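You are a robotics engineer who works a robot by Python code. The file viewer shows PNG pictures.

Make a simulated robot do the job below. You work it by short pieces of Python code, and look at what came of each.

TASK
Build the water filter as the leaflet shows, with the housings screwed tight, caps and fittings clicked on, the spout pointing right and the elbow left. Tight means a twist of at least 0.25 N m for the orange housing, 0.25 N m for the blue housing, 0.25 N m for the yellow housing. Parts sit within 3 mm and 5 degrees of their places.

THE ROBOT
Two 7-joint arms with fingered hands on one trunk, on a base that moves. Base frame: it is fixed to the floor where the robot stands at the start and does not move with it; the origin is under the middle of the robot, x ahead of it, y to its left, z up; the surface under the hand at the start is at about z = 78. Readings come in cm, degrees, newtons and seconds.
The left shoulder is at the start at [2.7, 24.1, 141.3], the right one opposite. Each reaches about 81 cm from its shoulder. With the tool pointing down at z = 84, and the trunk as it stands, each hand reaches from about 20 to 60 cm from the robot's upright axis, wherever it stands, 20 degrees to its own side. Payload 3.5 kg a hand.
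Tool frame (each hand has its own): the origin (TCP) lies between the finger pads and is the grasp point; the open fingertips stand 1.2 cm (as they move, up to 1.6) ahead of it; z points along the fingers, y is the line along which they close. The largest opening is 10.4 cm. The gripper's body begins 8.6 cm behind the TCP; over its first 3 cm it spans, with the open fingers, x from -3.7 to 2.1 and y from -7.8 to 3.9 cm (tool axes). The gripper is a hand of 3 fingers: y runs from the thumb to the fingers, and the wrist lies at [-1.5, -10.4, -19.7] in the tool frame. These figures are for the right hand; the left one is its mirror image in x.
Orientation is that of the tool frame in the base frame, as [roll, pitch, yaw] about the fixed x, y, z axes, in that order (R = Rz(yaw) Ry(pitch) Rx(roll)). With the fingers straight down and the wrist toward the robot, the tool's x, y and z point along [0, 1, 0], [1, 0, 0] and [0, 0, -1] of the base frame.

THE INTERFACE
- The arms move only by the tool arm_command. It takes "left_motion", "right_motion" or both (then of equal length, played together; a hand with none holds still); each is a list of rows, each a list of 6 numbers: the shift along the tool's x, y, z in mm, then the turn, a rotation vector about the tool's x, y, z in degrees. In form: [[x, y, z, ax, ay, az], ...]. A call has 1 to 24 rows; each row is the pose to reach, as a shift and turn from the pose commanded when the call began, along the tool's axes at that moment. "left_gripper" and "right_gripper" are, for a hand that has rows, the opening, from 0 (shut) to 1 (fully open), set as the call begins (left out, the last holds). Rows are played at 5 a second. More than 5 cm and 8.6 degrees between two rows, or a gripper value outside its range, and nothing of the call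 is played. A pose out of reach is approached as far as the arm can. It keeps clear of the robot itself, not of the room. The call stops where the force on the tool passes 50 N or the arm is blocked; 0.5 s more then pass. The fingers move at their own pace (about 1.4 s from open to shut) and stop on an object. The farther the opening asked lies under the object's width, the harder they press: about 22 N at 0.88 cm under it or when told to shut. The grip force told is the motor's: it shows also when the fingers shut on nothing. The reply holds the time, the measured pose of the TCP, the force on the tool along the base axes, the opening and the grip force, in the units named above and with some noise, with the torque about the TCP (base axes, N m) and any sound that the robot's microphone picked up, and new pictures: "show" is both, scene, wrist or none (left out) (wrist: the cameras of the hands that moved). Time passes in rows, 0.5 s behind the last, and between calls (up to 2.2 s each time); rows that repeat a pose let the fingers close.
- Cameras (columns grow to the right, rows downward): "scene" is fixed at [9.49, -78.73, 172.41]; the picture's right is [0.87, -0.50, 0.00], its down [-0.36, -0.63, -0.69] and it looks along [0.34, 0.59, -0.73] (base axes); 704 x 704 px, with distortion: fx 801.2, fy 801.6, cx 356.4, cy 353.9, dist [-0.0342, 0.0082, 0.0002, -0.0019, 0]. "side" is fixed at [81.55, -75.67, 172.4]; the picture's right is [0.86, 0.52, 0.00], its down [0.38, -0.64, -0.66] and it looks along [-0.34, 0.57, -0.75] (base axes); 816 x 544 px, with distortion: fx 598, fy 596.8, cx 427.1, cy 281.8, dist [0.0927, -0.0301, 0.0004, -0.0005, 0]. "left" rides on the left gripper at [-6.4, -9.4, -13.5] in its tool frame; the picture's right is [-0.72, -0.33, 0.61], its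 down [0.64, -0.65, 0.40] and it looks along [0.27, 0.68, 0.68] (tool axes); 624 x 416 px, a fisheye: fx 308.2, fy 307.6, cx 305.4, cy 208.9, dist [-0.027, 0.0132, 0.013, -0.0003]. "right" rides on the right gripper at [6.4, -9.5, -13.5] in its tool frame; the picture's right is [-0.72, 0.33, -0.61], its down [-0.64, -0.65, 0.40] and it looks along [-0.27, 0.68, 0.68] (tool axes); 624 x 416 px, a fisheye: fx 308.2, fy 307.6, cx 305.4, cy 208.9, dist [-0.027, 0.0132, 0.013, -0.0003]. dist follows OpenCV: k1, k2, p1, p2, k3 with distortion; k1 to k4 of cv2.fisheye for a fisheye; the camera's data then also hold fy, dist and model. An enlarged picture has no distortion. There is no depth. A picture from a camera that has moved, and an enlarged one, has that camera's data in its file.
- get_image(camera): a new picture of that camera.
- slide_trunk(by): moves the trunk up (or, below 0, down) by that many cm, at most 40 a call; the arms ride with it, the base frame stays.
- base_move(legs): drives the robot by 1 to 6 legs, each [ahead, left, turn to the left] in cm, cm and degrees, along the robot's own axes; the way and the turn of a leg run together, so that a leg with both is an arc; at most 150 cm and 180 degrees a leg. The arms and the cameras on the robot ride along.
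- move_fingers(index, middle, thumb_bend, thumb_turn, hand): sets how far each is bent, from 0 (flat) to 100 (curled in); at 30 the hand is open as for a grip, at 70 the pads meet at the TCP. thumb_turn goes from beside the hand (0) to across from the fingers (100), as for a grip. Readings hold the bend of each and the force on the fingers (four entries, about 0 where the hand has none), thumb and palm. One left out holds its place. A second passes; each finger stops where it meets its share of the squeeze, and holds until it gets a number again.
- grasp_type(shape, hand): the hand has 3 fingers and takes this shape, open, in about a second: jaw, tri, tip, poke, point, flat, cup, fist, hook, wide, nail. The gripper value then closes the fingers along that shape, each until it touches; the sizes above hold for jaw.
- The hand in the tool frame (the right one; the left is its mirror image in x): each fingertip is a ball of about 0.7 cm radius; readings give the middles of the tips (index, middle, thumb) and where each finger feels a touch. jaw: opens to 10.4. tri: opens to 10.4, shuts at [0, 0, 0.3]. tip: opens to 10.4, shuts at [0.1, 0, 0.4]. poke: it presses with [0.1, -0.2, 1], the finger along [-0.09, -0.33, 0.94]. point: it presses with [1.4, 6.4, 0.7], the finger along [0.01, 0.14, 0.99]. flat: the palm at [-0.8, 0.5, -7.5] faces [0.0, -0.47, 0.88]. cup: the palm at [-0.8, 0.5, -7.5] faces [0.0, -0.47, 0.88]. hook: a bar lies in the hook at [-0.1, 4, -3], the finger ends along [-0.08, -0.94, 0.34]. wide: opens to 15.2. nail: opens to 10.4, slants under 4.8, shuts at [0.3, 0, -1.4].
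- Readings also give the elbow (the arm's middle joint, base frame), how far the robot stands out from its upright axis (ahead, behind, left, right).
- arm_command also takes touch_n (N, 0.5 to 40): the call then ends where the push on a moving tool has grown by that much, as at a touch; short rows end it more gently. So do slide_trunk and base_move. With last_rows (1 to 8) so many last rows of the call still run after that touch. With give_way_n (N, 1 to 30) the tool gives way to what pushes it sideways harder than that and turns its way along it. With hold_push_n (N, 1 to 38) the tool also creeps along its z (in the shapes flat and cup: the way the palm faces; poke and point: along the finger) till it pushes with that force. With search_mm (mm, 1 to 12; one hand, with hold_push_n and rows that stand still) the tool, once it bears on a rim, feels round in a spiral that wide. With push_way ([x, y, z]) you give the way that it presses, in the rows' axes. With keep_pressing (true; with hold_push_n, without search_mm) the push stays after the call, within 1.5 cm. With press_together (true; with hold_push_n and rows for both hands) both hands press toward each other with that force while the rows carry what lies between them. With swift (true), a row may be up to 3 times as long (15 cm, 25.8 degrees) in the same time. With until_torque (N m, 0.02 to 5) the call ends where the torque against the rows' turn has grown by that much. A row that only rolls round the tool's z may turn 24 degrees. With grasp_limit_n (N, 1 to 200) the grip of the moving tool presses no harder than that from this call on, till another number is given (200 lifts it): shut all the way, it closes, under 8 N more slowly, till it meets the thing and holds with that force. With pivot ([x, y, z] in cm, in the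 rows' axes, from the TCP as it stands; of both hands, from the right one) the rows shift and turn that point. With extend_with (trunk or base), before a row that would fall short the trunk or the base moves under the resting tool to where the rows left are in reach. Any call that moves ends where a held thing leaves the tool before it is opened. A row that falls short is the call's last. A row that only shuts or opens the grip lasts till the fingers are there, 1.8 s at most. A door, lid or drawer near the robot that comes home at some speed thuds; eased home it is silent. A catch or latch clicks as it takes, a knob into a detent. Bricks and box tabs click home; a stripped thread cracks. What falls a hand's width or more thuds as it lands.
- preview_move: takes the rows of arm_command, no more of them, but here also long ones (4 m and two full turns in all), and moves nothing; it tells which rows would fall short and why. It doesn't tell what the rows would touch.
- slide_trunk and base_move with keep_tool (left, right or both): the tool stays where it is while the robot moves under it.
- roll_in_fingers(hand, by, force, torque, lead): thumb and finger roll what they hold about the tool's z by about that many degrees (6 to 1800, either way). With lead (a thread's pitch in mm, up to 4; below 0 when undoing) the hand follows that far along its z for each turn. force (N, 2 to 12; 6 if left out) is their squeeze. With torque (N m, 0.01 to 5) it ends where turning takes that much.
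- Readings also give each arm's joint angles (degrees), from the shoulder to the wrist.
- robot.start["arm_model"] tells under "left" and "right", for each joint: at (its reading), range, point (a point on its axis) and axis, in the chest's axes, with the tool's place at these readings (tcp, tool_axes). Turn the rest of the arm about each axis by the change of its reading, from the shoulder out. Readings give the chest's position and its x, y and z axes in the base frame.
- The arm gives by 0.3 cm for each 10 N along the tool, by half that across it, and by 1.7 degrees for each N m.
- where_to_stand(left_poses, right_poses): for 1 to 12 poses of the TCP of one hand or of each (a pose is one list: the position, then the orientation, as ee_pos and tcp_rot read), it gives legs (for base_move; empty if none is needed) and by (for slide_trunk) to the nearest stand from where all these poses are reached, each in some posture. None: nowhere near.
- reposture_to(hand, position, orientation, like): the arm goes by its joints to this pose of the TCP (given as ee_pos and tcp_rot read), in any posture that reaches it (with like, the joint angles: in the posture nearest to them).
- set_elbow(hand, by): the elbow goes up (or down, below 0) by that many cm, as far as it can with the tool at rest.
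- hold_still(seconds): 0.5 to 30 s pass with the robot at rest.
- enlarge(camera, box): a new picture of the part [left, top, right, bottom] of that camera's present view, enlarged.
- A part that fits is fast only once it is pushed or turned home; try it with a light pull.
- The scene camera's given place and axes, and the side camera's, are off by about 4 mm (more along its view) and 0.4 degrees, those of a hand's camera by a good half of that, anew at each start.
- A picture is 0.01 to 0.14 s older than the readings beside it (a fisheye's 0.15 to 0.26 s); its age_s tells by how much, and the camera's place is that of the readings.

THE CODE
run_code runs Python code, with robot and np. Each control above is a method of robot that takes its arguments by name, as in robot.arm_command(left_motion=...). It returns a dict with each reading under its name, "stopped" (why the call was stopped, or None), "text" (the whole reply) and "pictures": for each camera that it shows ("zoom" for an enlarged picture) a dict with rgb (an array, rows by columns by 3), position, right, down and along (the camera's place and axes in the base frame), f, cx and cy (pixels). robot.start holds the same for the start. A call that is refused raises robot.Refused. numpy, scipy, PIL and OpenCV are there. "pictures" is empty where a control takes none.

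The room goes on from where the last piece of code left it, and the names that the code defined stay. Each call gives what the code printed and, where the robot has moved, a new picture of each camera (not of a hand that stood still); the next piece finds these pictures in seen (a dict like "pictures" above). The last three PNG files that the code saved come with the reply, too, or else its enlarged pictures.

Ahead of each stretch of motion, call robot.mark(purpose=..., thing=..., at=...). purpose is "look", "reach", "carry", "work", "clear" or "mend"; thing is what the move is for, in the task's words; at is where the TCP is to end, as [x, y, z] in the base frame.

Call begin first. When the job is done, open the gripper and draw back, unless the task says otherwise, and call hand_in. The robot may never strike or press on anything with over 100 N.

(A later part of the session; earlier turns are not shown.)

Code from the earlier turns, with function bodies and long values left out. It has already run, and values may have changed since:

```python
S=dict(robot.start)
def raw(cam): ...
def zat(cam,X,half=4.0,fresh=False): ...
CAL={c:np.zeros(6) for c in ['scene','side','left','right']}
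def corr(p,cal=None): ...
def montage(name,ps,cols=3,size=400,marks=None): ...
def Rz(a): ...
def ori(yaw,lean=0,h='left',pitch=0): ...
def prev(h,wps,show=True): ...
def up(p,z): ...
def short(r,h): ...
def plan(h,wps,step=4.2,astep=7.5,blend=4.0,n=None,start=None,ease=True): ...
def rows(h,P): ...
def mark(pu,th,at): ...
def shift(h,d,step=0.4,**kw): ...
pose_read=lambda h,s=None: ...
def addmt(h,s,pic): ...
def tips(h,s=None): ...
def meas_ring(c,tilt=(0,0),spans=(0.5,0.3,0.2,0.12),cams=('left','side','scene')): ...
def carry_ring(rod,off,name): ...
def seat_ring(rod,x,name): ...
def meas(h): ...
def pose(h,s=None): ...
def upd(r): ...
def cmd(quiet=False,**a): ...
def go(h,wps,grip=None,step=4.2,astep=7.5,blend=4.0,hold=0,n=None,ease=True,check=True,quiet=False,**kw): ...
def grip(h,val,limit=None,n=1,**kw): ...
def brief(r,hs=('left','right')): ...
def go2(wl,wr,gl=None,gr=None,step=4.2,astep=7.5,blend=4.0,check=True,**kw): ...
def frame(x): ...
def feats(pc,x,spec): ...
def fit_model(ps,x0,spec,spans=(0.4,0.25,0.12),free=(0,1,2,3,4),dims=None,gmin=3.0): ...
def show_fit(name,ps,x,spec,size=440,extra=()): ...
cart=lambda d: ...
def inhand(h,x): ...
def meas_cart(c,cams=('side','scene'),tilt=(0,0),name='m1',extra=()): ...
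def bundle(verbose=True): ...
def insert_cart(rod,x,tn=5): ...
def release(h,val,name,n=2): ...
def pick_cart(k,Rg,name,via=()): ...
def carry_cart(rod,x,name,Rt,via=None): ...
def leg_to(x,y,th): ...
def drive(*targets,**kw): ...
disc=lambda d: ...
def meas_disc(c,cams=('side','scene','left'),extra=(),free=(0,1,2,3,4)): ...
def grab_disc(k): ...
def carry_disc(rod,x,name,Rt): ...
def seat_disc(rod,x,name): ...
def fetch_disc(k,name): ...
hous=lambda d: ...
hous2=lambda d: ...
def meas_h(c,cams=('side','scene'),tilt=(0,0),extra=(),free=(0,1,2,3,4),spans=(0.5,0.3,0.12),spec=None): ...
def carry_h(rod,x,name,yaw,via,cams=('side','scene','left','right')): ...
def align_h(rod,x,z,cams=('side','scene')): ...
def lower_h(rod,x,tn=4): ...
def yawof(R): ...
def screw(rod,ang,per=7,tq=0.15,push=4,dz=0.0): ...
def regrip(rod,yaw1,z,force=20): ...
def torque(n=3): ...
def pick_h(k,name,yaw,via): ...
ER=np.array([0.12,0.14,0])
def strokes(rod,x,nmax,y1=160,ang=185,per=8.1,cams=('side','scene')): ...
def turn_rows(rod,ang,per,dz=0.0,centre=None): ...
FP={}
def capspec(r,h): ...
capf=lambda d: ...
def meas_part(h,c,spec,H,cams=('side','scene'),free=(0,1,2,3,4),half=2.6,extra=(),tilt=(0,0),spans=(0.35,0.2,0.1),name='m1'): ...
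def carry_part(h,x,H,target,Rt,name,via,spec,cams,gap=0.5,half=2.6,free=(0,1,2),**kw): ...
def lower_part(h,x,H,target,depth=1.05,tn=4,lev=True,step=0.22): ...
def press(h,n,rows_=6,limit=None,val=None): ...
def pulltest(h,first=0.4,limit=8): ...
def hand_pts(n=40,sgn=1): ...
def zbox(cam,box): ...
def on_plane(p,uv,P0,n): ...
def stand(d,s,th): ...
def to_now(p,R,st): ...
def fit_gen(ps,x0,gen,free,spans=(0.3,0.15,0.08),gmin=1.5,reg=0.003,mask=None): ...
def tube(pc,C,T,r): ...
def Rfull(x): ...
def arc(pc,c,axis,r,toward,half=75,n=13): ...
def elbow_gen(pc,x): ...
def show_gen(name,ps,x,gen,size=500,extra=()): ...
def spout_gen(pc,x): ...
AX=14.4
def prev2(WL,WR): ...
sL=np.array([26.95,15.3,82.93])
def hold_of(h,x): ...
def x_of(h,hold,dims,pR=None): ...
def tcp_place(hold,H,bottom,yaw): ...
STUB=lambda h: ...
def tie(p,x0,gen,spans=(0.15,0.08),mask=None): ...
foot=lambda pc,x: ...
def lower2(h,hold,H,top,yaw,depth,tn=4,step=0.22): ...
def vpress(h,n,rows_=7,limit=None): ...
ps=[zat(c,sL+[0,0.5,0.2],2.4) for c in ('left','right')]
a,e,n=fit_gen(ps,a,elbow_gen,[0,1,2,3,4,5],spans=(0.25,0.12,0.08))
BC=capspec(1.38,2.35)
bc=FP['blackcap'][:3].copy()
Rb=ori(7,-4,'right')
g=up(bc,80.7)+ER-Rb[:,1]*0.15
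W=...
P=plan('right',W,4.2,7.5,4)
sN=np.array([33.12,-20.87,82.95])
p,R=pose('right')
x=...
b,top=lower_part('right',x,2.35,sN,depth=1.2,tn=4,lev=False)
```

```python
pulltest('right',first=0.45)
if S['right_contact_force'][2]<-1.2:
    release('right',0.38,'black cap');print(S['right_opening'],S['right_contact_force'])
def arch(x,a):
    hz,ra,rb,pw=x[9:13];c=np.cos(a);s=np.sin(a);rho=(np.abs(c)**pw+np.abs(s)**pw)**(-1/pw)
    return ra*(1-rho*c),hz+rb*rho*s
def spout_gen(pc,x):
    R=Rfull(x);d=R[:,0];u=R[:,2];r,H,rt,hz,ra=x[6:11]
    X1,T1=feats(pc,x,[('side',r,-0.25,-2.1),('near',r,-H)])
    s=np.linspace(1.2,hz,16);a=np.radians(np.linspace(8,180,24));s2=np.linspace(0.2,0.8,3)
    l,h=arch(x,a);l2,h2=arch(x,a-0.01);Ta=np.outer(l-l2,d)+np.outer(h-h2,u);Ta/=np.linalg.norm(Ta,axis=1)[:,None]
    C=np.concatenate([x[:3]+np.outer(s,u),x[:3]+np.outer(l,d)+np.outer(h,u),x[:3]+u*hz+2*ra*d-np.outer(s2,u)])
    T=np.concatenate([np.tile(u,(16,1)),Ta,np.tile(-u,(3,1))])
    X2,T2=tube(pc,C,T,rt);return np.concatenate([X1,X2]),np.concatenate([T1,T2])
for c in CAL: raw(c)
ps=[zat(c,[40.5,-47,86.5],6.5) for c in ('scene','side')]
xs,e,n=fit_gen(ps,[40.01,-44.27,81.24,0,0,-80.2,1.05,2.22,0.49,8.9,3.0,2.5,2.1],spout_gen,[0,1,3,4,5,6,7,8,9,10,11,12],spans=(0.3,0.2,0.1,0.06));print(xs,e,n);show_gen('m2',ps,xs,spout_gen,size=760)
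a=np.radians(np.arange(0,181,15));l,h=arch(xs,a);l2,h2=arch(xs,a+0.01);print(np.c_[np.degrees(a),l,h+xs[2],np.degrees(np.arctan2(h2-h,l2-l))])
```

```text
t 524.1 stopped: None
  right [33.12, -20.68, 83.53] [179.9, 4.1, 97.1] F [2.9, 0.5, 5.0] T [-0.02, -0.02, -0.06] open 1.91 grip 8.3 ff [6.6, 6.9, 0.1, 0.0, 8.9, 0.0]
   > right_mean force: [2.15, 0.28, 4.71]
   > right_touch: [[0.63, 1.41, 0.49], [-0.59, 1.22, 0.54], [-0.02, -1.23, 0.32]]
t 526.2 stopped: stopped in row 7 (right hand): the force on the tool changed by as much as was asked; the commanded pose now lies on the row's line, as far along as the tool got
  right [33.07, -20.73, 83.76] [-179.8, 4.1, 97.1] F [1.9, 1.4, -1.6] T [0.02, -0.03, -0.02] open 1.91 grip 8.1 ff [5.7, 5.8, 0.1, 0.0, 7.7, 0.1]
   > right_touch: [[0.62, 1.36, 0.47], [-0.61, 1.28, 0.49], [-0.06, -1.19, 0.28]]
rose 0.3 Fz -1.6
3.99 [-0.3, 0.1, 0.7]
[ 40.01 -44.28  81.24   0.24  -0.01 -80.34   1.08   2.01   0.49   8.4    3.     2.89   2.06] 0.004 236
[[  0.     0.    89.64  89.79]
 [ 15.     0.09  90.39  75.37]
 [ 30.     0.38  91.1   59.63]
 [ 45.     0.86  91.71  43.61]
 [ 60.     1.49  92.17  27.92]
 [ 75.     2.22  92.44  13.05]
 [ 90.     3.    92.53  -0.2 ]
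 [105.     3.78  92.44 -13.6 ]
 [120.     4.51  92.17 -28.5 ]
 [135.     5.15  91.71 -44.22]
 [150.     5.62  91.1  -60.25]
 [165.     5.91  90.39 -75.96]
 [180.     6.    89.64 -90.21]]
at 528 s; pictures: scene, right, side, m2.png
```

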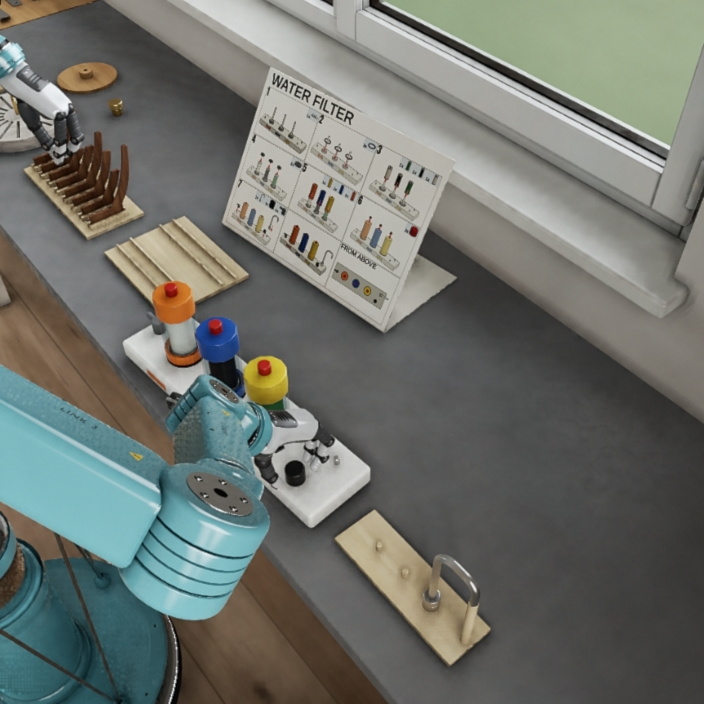

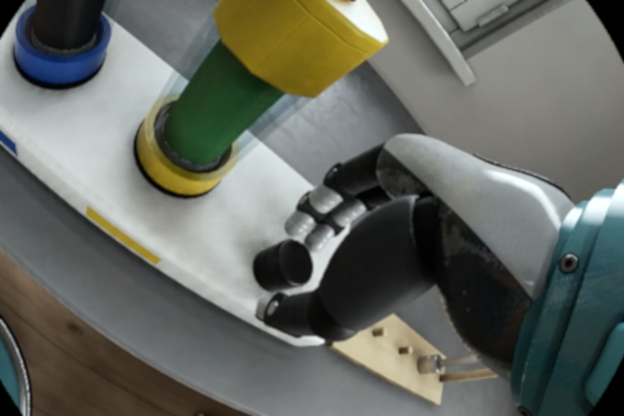

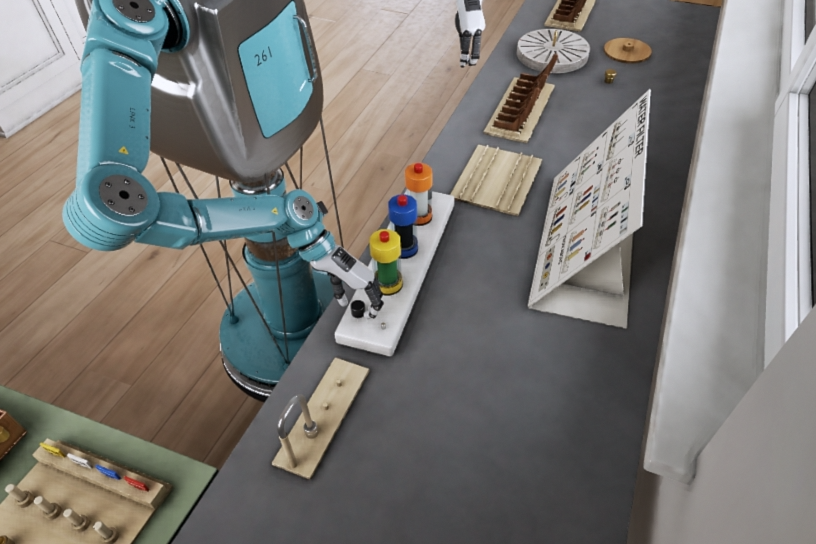

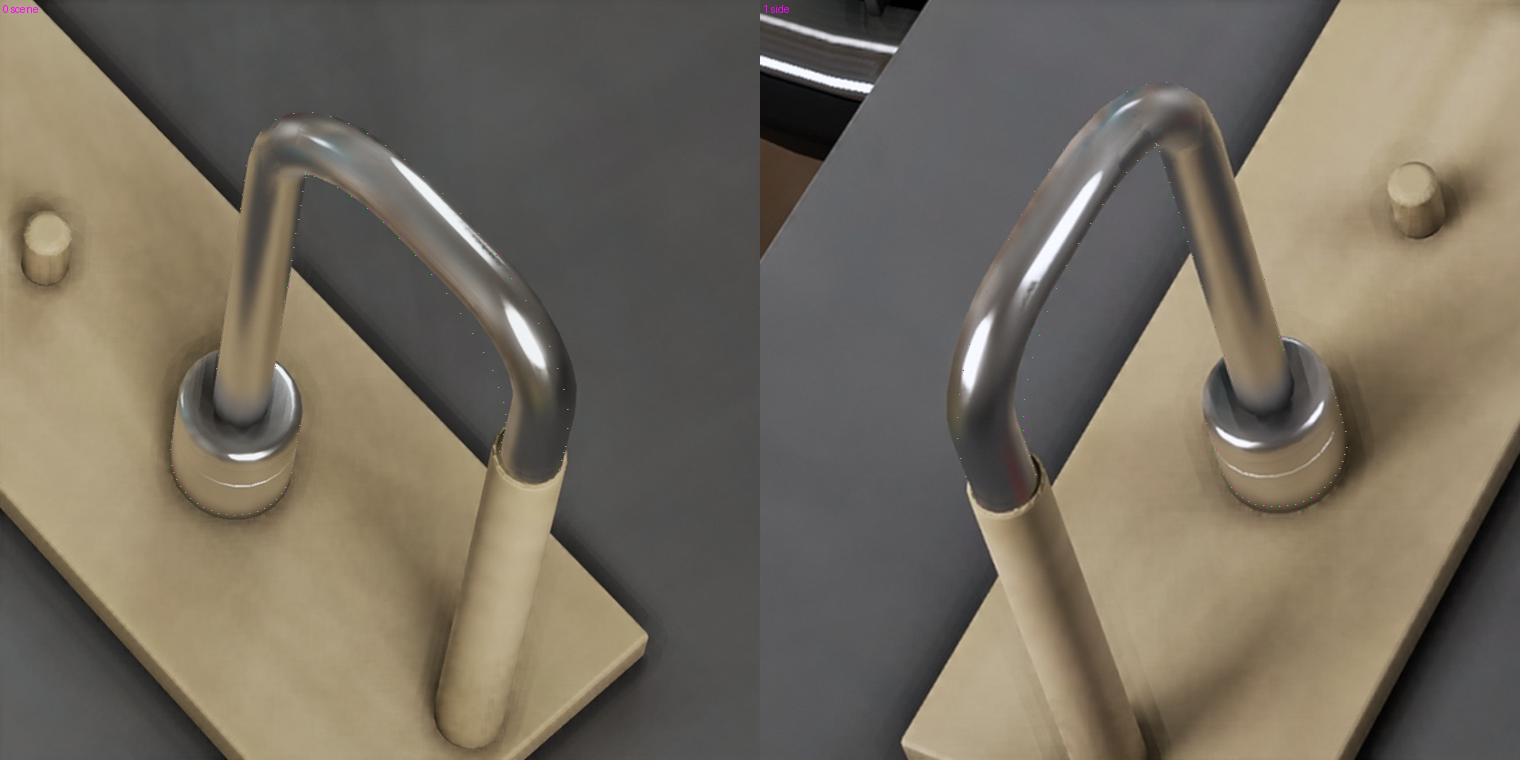

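```python
from scipy.interpolate import CubicSpline
KN=np.radians(np.linspace(-10,190,11))
def arch(x,a):
    rho=CubicSpline(KN,x[9:20],bc_type='natural')(a);return 3-rho*np.cos(a),8.4+rho*np.sin(a)
def spout_gen(pc,x):
    R=Rfull(x);d=R[:,0];u=R[:,2];r,H,rt=x[6:9]
    X1,T1=feats(pc,x,[('side',r,-0.25,-2.1),('near',r,-H)])
    s=np.linspace(1.2,8.2,18);a=np.radians(np.linspace(4,188,36))
    l,h=arch(x,a);l2,h2=arch(x,a-0.01);Ta=np.outer(l-l2,d)+np.outer(h-h2,u);Ta/=np.linalg.norm(Ta,axis=1)[:,None]
    C=np.concatenate([x[:3]+np.outer(s,u),x[:3]+np.outer(l,d)+np.outer(h,u)])
    T=np.concatenate([np.tile(u,(18,1)),Ta])
    X2,T2=tube(pc,C,T,rt);return np.concatenate([X1,X2]),np.concatenate([T1,T2])
x0=[40.01,-44.28,81.24,0,0,-80.3,1.08,2.2,0.49,3.05,3.05,3.0,2.95,2.9,2.95,3.1,3.3,3.3,3.05,3.05]
xs,e,n=fit_gen(ps,x0,spout_gen,[0,1,5]+list(range(10,20)),spans=(0.2,0.12,0.08,0.06),reg=0.03);print(xs,e,n);show_gen('m2',ps,xs,spout_gen,size=760)
a=np.radians(np.arange(0,181,15));l,h=arch(xs,a);l2,h2=arch(xs,a+0.01);print(np.c_[np.degrees(a),l,h+xs[2],np.degrees(np.arctan2(h2-h,l2-l))])
```

```text
[ 40.   -44.29  81.24   0.     0.   -80.29   1.08   2.2    0.49   3.05   2.98   2.97   2.94   2.91   2.86   3.05   3.42   3.38   3.07   3.05] 0.006 295
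[[  0.    -0.01  89.64  85.84]
 [ 15.     0.13  90.41  73.92]
 [ 30.     0.43  91.13  58.87]
 [ 45.     0.91  91.73  42.92]
 [ 60.     1.54  92.18  28.05]
 [ 75.     2.25  92.43  10.06]
 [ 90.     3.    92.5    2.2 ]
 [105.     3.77  92.51  -0.15]
 [120.     4.63  92.46 -11.09]
 [135.     5.44  92.08 -41.37]
 [150.     5.93  91.33 -73.38]
 [165.     6.02  90.45 -90.94]
 [180.     6.03  89.64 -89.42]]
at 528 s; pictures: m2.png
```

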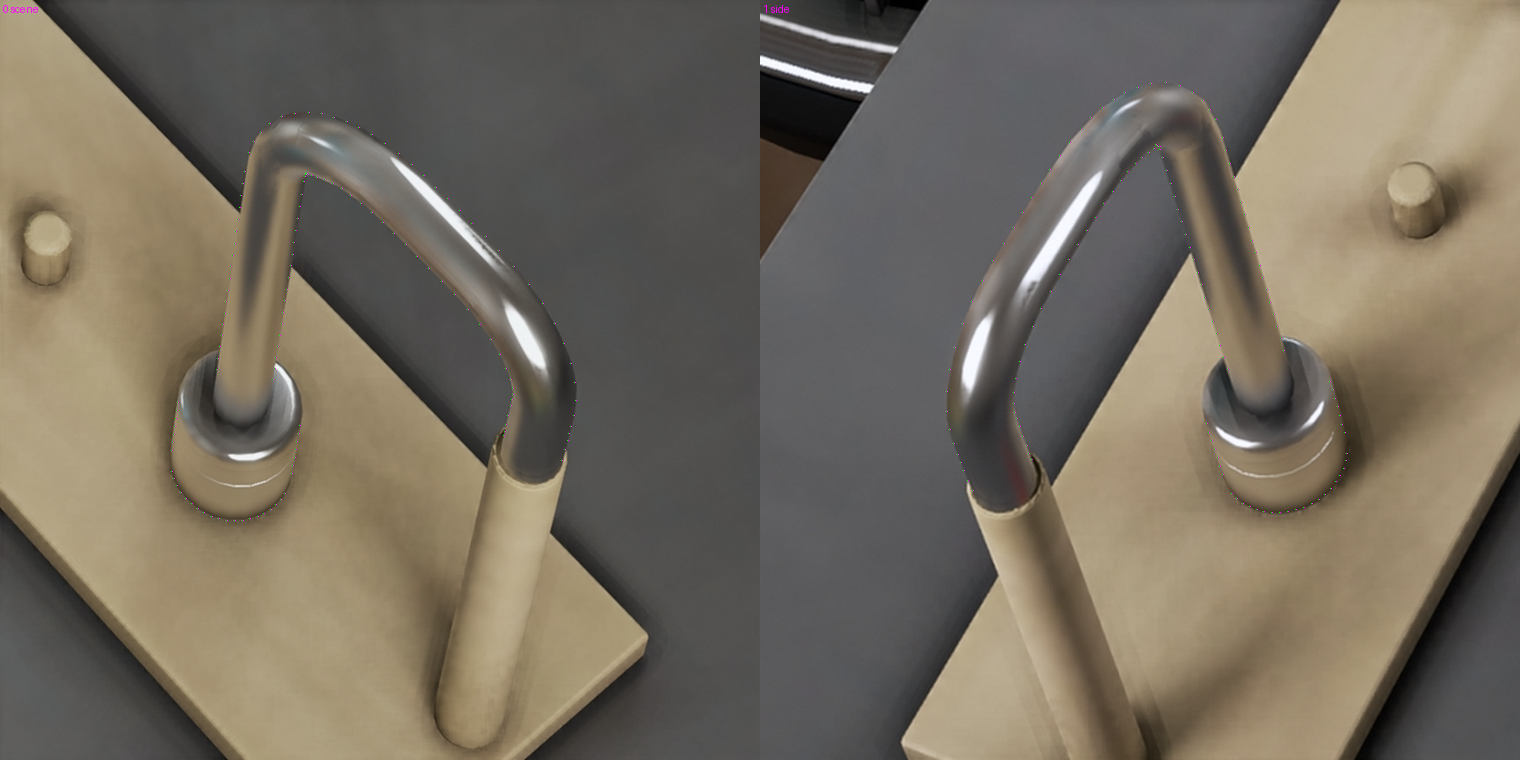

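```python
XS=xs.copy();dS=Rfull(XS)[:,0]
cS=up(XS[:3]+dS*1.85,92.32)
Rs=ori(9.7,-20,'right');print(Rs)
g=cS+ER-Rs@np.array([0,-0.05,0.25])
sF=np.array([39.23,-21.36,82.95])
p,R=pose('right')
W=[(p+[0,-0.3,5],R,3),(g-Rs[:,2]*6+[-0.8,2.5,0],Rs,4),(g-Rs[:,2]*2.2,Rs)]
t=up(sF+Rz(4.7)@(g-up(XS[:3],g[2])),g[2]+2.9)
print(short(prev('right',[w[:2] for w in W]+[(g,Rs),(g+[0,0,7],Rs),(t+[0,0,4],Rz(4.7)@Rs),(t,Rz(4.7)@Rs)],False),'right'))
P=plan('right',W,4.0,7.5,4);print(len(P));print(np.array([q[0] for q in P]),g)
```

```text
[[-0.16  0.99  0.06]
 [ 0.93  0.17 -0.34]
 [-0.34  0.   -0.94]]
ok
10
[[ 33.05 -20.95  85.97]
 [ 33.47 -22.46  89.19]
 [ 34.45 -25.62  90.85]
 [ 35.45 -28.86  92.37]
 [ 36.45 -32.1   93.88]
 [ 37.46 -35.34  95.39]
 [ 38.46 -38.59  96.87]
 [ 39.5  -42.07  97.14]
 [ 40.09 -44.22  95.5 ]
 [ 40.34 -45.14  94.62]] [ 40.47 -45.88  92.55]
at 528 s; pictures: scene, side
```

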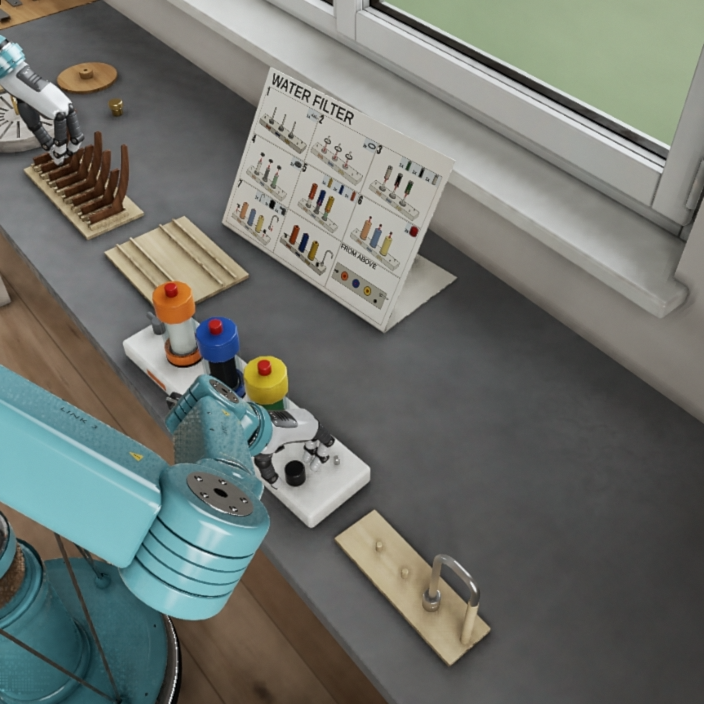

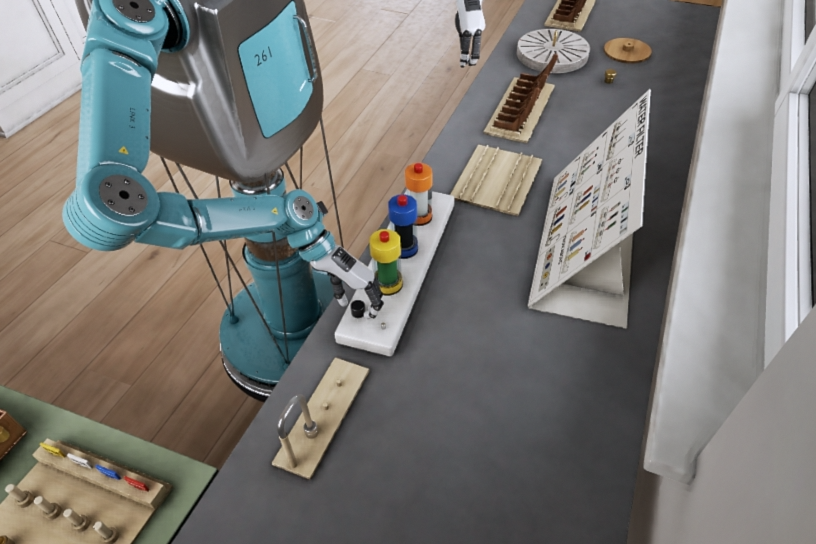

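```python
mark('reach','spout',g)
go('right',W,step=4.0)
go('right',[(g,Rs)],step=0.9,hold=2,grip=0.24)
for c in CAL: raw(c)
ps=[zat(c,cS,2.6) for c in ('scene','side','right')]
p,R=pose('right');T3=[p-ER+R@np.array(v) for v in S['right_fingertips']]
show_gen('m1',ps,XS,spout_gen,size=520,extra=T3+[cS])
print('tube point in hand',R.T@(cS+ER-p),S['right_fingertips'],S['right_elbow'])
```

```text
t 529.9 stopped: None
  right [40.19, -45.34, 94.67] [180.0, 19.8, 99.4] F [0.3, -0.1, 0.3] T [0.02, -0.01, 0.04] open 3.95 grip 0.1 ff [0.0, 0.0, 0.0, 0.0, 0.1, 0.0]
t 531.3 stopped: None
  right [40.39, -45.78, 92.48] [179.9, 20.5, 99.4] F [-0.6, -0.1, -0.2] T [-0.01, -0.01, 0.02] open 2.53 grip 0.0 ff [0.0, 0.1, 0.0, 0.0, 0.0, 0.0]
   > right_mean force: [0.0, -0.29, 0.46]
tube point in hand [-0.04 -0.03  0.24] [[0.74, 1.92, 0.38], [-0.75, 1.99, 0.39], [0.0, -1.9, 0.33]] [6.88, -51.01, 125.5]
at 531 s; pictures: scene, right, side, m1.png
```

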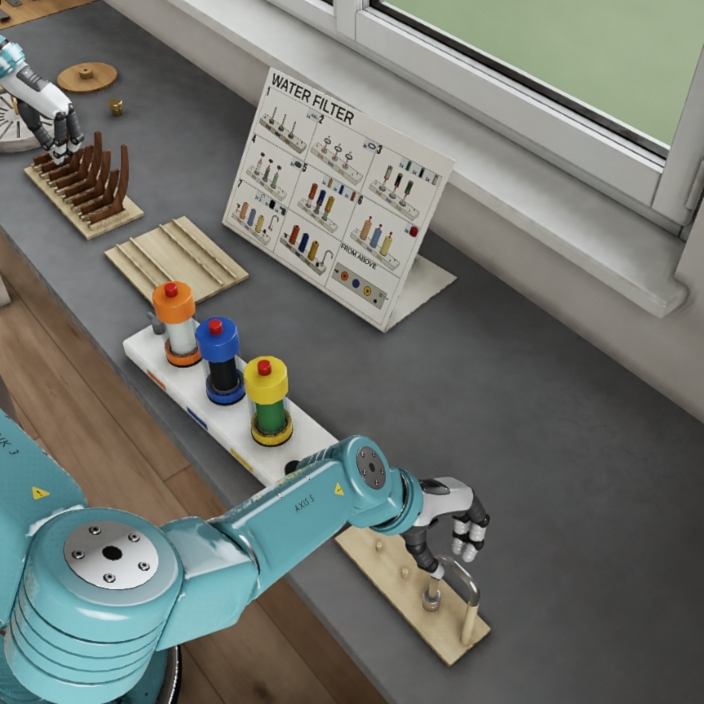

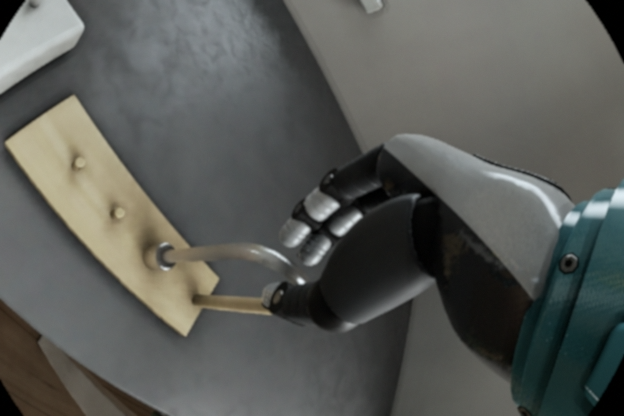

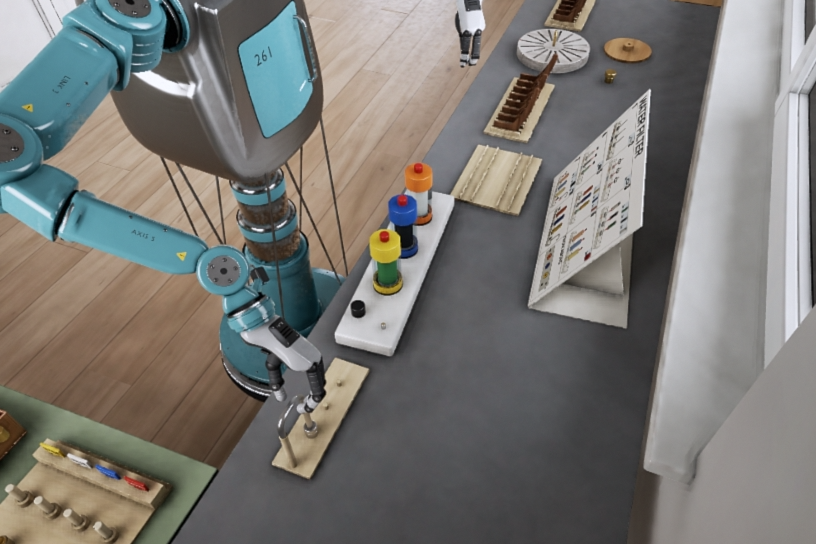

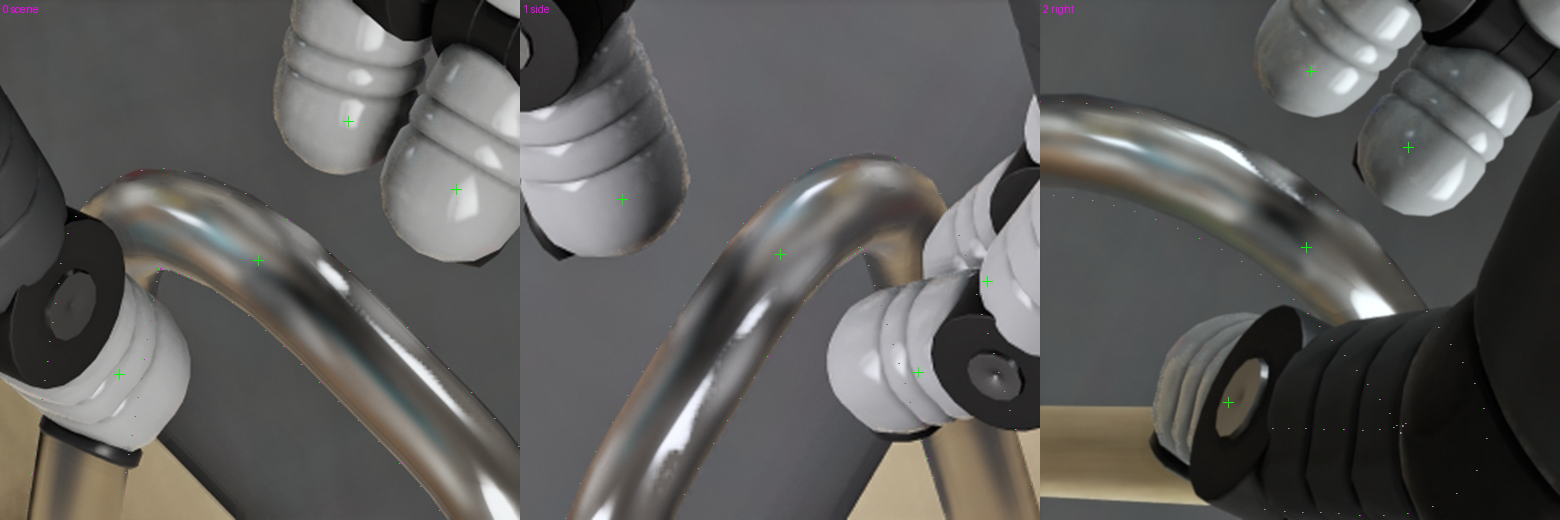

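```python
grip('right',0.0,16,n=2)
print(S['right_fingertips'])
def meas_spout(x0,cams=('scene','side'),spans=(0.35,0.2,0.1,0.06),name='m1',extra=(),half=6.8):
    for c in CAL: raw(c)
    ctr=x0[:3]+Rfull(x0)@[2.5,0,4.8]
    ps=[zat(c,ctr,half if c!='right' else 7) for c in cams]
    x,e,n=fit_gen(ps,x0,spout_gen,[0,1,2,3,4,5],spans=spans)
    print('spout',x[:6],e,n,'bottom',x[:3]-frame(x)[:,2]*2.2);show_gen(name,ps,x,spout_gen,size=1500//max(len(ps),2),extra=extra);return x
x1=meas_spout(XS)
```

```text
t 532.9 stopped: None
  right [40.38, -45.75, 92.6] [179.9, 20.6, 99.5] F [1.6, 1.3, 2.3] T [-0.01, -0.04, 0.0] open 0.44 grip 16.4 ff [4.9, 8.0, 0.0, 0.1, 12.3, 0.1]
   > right_mean force: [0.14, 0.11, 0.47]
   > right_touch: [[0.74, 0.34, 0.6], [-0.79, 0.29, 0.6], [0.04, -0.64, 0.48]]
[[0.97, 0.71, 0.37], [-0.9, 0.65, 0.47], [0.01, -1.11, 0.27]]
spout [ 39.96 -44.33  81.27   0.22  -0.63 -80.71] 0.006 264 bottom [ 39.98 -44.32  79.07]
at 533 s; pictures: scene, right, side, m1.png
```

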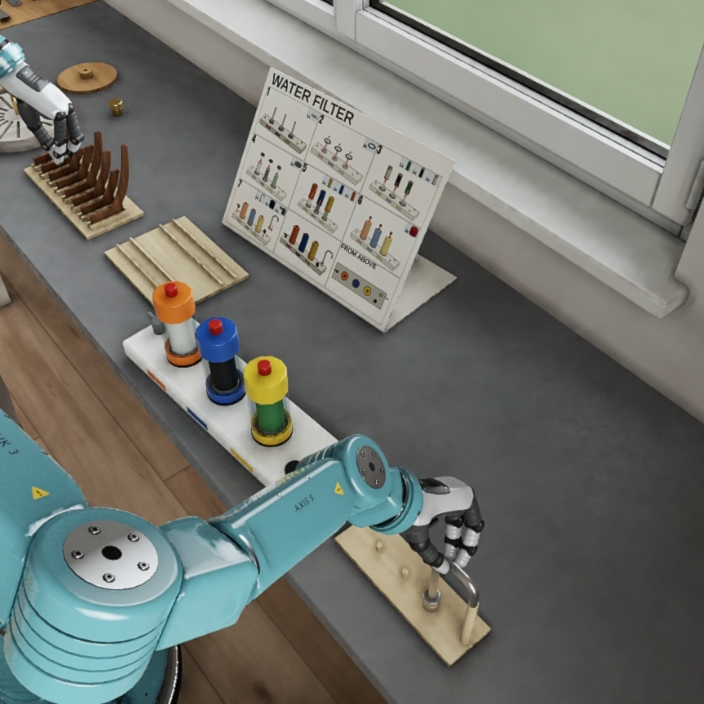

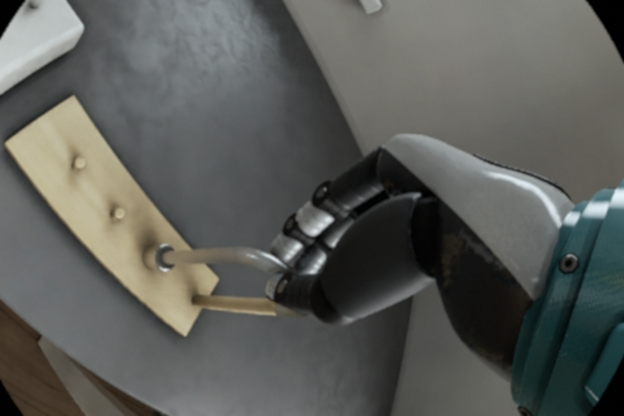

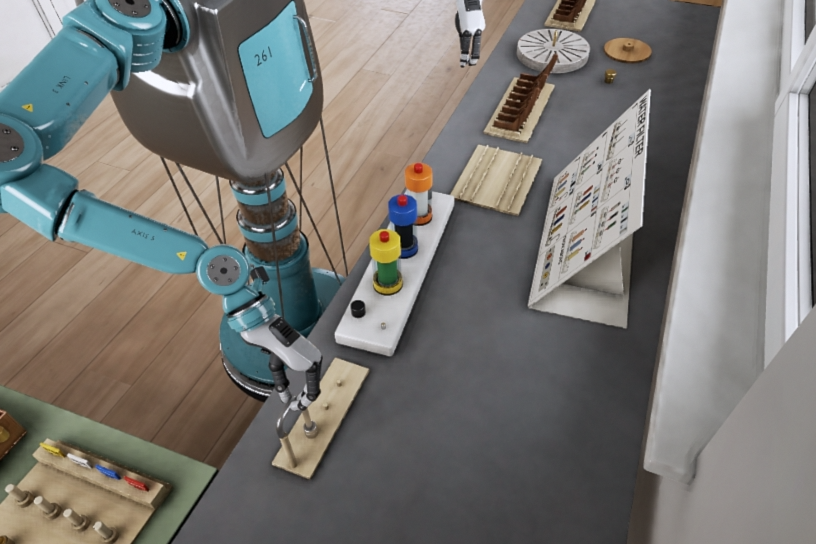

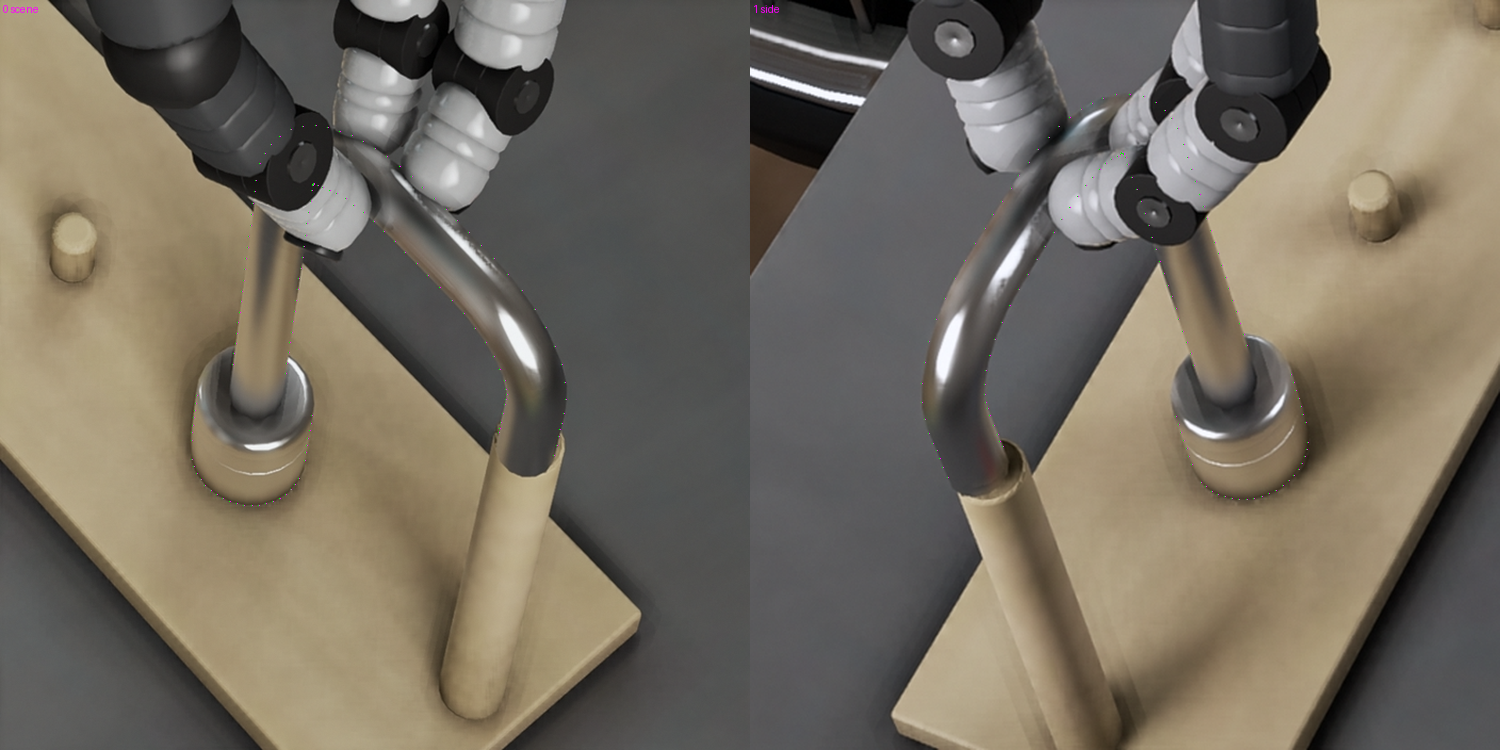

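```python
HS=hold_of('right',x1)
t,Rt=tcp_place(HS,2.2,sF+[0,0,1.0],AX-90);p,R=pose('right')
mark('carry','spout',t-[0,0,2.15])
W=[(p+[0,0,2.2],R,0.5),(p+[0,0.8,7.2],R,4),(t+[0,-2,2.2],Rt,2.5),(t,Rt)]
P=plan('right',W,2.2,7.5,4);print(len(P));print(np.array([q[0] for q in P])[:4])
go('right',W,step=2.2,hold=2)
print(S['right_fingertips'],S['right_elbow'])
xp=x_of('right',HS,XS[6:]);print(xp[:6])
x2=meas_spout(xp,spans=(0.6,0.35,0.2,0.1,0.06),extra=[sF])
```

```text
15
[[ 40.43 -45.8   93.85]
 [ 40.43 -45.61  95.98]
 [ 40.43 -45.16  98.06]
 [ 40.4  -43.55  99.39]]
t 533.9 stopped: stopped in row 3 (right hand): the held thing left the tool; the commanded pose is now the measured one
  right [40.54, -45.77, 94.92] [-179.9, 20.4, 99.5] F [0.1, -0.9, -0.3] T [0.01, -0.01, -0.01] open 0.0 grip 11.2 ff [0.0, 0.1, 0.0, 0.0, 0.0, 0.0]
[[0.83, 0.57, 0.55], [-0.93, 0.42, 0.41], [0.02, -0.64, 0.28]] [5.68, -51.2, 126.58]
[ 39.94 -44.29  83.66   0.32  -0.47 -80.72]
spout [ 40.02 -44.32  83.73   0.54  -0.02 -84.44] 0.016 210 bottom [ 40.02 -44.29  81.53]
at 534 s; pictures: scene, right, side, m1.png
```

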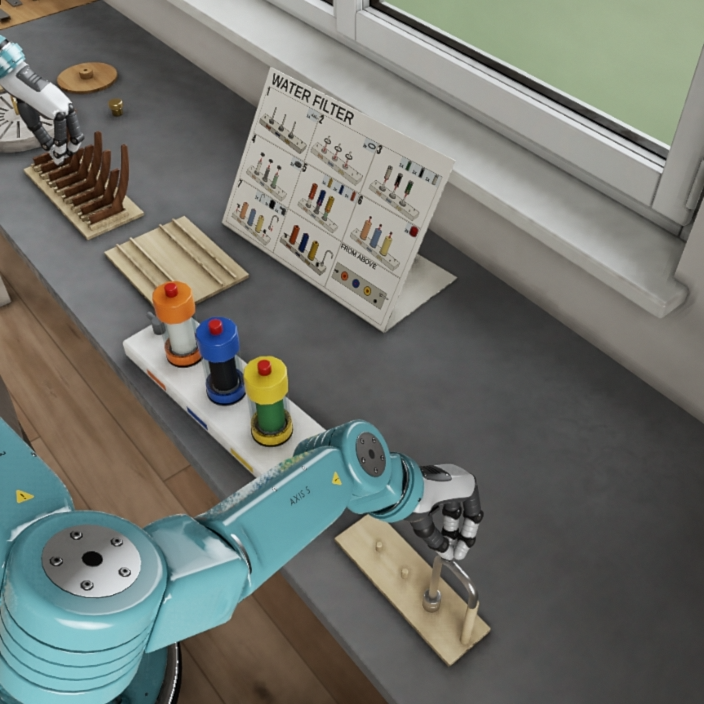

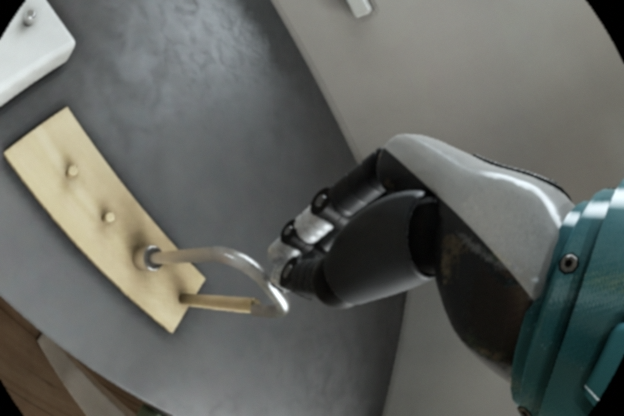

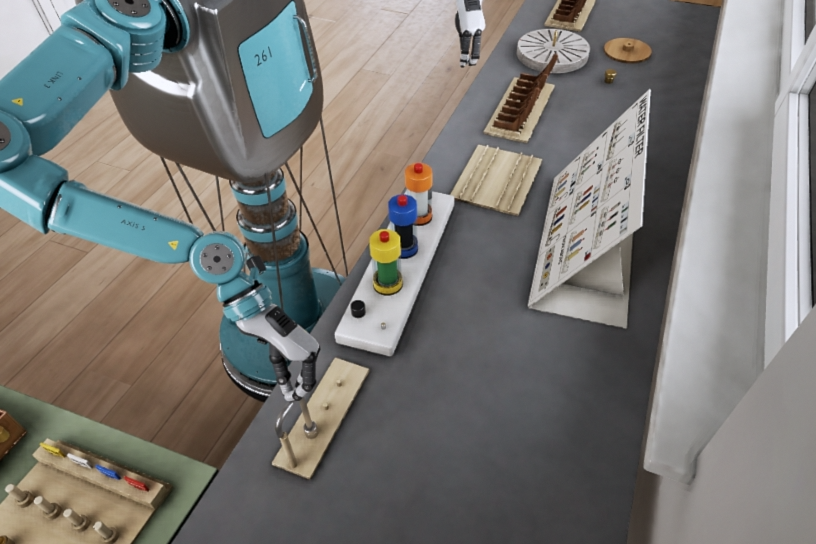

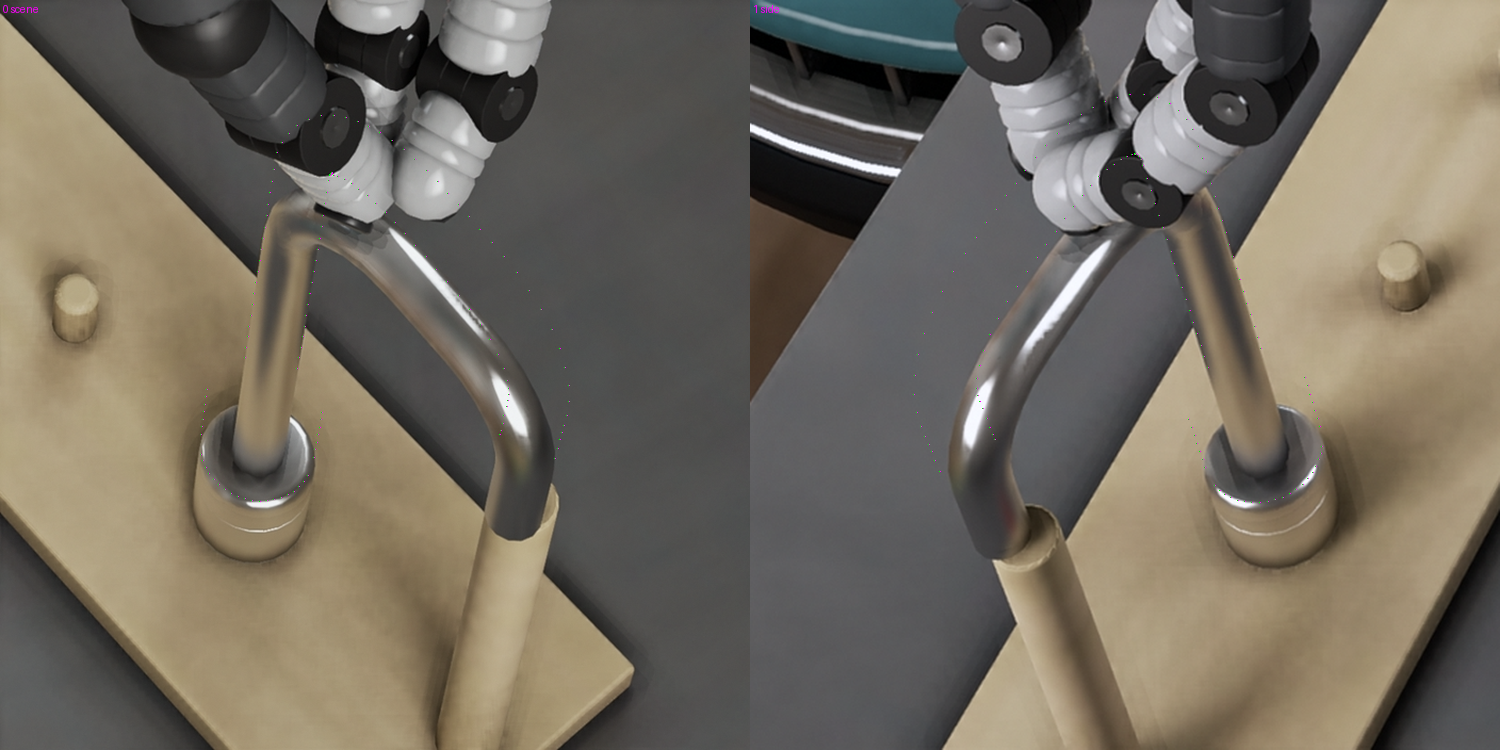

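```python
x0=XS.copy();x0[5]=-84.5
XS2=meas_spout(x0)
p,R=pose('right')
ps=[zat(c,p+R@[0,0,1.2],2.6) for c in ('scene','side','right')]
T3=[p-ER+R@np.array(v) for v in S['right_fingertips']]
def ball(pc,c,r=0.7,n=40):
    v=c-pc['position'];v/=np.linalg.norm(v);a=np.cross(v,[0,0,1.]);a/=np.linalg.norm(a);b=np.cross(v,a);t=np.linspace(0,2*np.pi,n,endpoint=False)
    return c+r*(np.outer(np.cos(t),a)+np.outer(np.sin(t),b))
montage('m2',ps,3,520,{i:[ball(corr(q),c+(ER if q['cam']=='right' else 0)) for c in T3] for i,q in enumerate(ps)})
```

```text
spout [ 40.01 -44.35  81.25   0.06  -0.09 -83.52] 0.006 286 bottom [ 40.01 -44.35  79.05]
at 534 s; pictures: m1.png, m2.png
```

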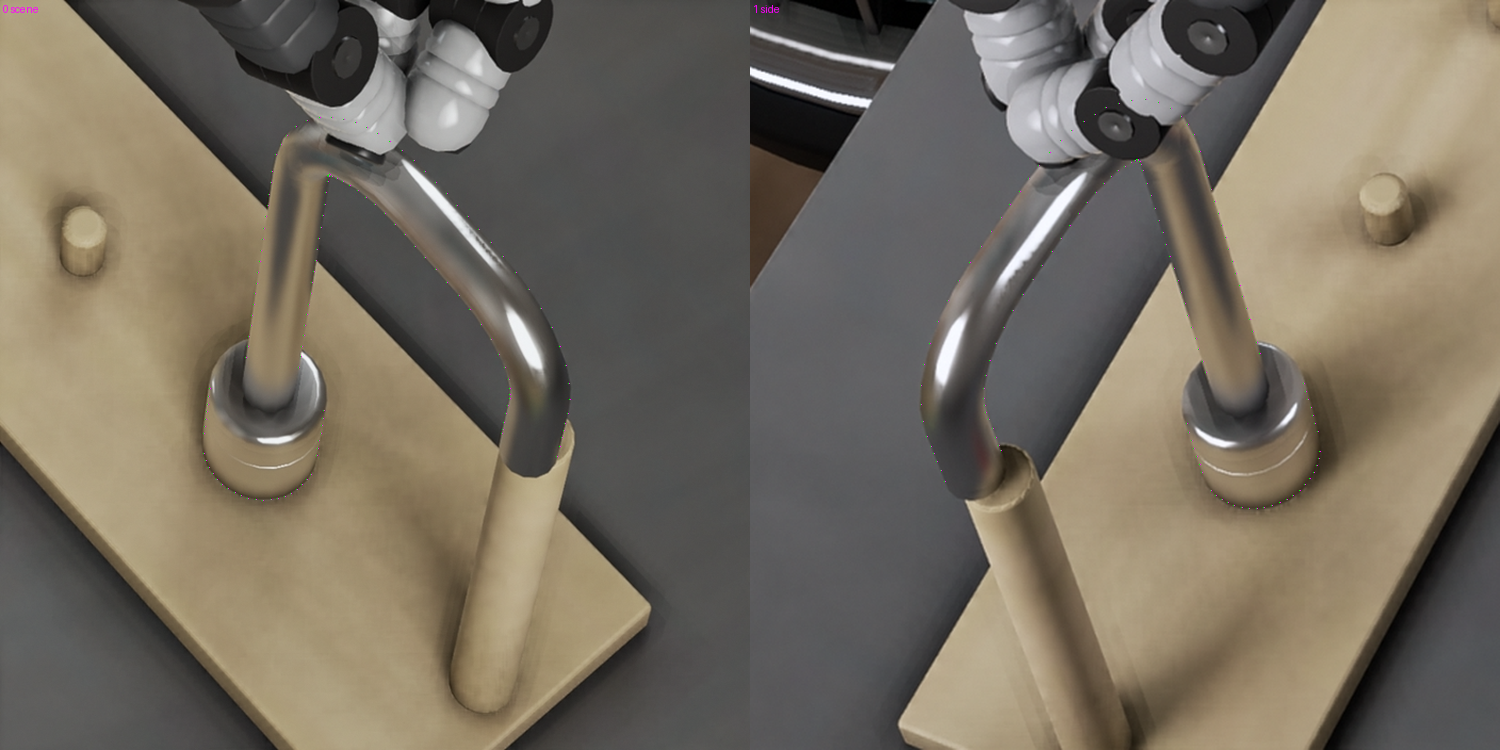

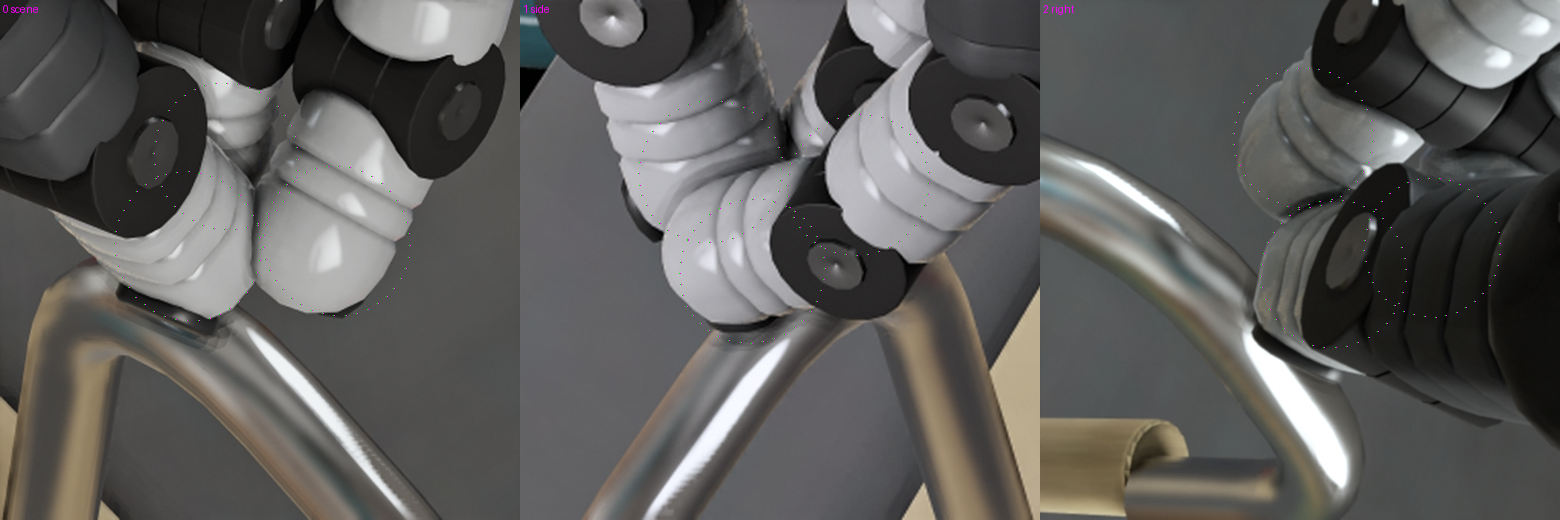

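```python
dS=Rfull(XS2)[:,0];cS=up(XS2[:3]+dS*1.9,92.34)
Rs=ori(XS2[5]+90,-20,'right')
g=cS+ER-Rs@np.array([0,-0.15,-0.25])
mark('mend','spout',g)
p,R=pose('right')
P=[(p+[0,0,0.05],R)]+plan('right',[(g-Rs[:,2]*1.8,Rs,0.6),(g,Rs)],step=0.75,astep=2);P+=[P[-1]]
print(np.array([q[0] for q in P]))
cmd(right_motion=rows('right',P),right_gripper=0.24)
p,R=pose('right');print('tube point in hand',R.T@(cS+ER-p))
grip('right',0.0,16,n=2)
print(S['right_fingertips'])
x1=meas_spout(XS2)
```

```text
[[ 40.44 -45.79  95.  ]
 [ 40.44 -45.71  94.58]
 [ 40.44 -45.63  93.96]
 [ 40.45 -45.72  93.35]
 [ 40.47 -45.93  92.75]
 [ 40.49 -46.09  92.31]
 [ 40.5  -46.17  92.11]
 [ 40.5  -46.17  92.11]]
t 536.7 stopped: None
  right [40.44, -46.2, 91.98] [179.8, 20.2, 96.3] F [0.6, 0.5, 0.2] T [0.0, 0.03, -0.01] open 2.34 grip 0.0 ff [0.0, 0.0, 0.0, 0.0, 0.0, 0.0]
tube point in hand [-0.   -0.12 -0.32]
t 538.5 stopped: None
  right [40.43, -46.19, 91.95] [179.8, 20.2, 96.3] F [-0.9, -0.7, 0.0] T [-0.01, 0.0, 0.01] open 0.09 grip 11.4 ff [0.2, 0.0, 0.0, 0.0, 0.1, 0.0]
   > right_mean force: [-0.05, -0.04, 0.0]
[[0.79, 0.37, 0.32], [-1.03, 0.32, 0.17], [0.0, -0.27, -0.05]]
spout [ 39.97 -44.29  81.35   0.71  -0.27 -79.88] 0.02 205 bottom [ 39.98 -44.26  79.15]
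at 538 s; pictures: scene, right, side, m1.png
```

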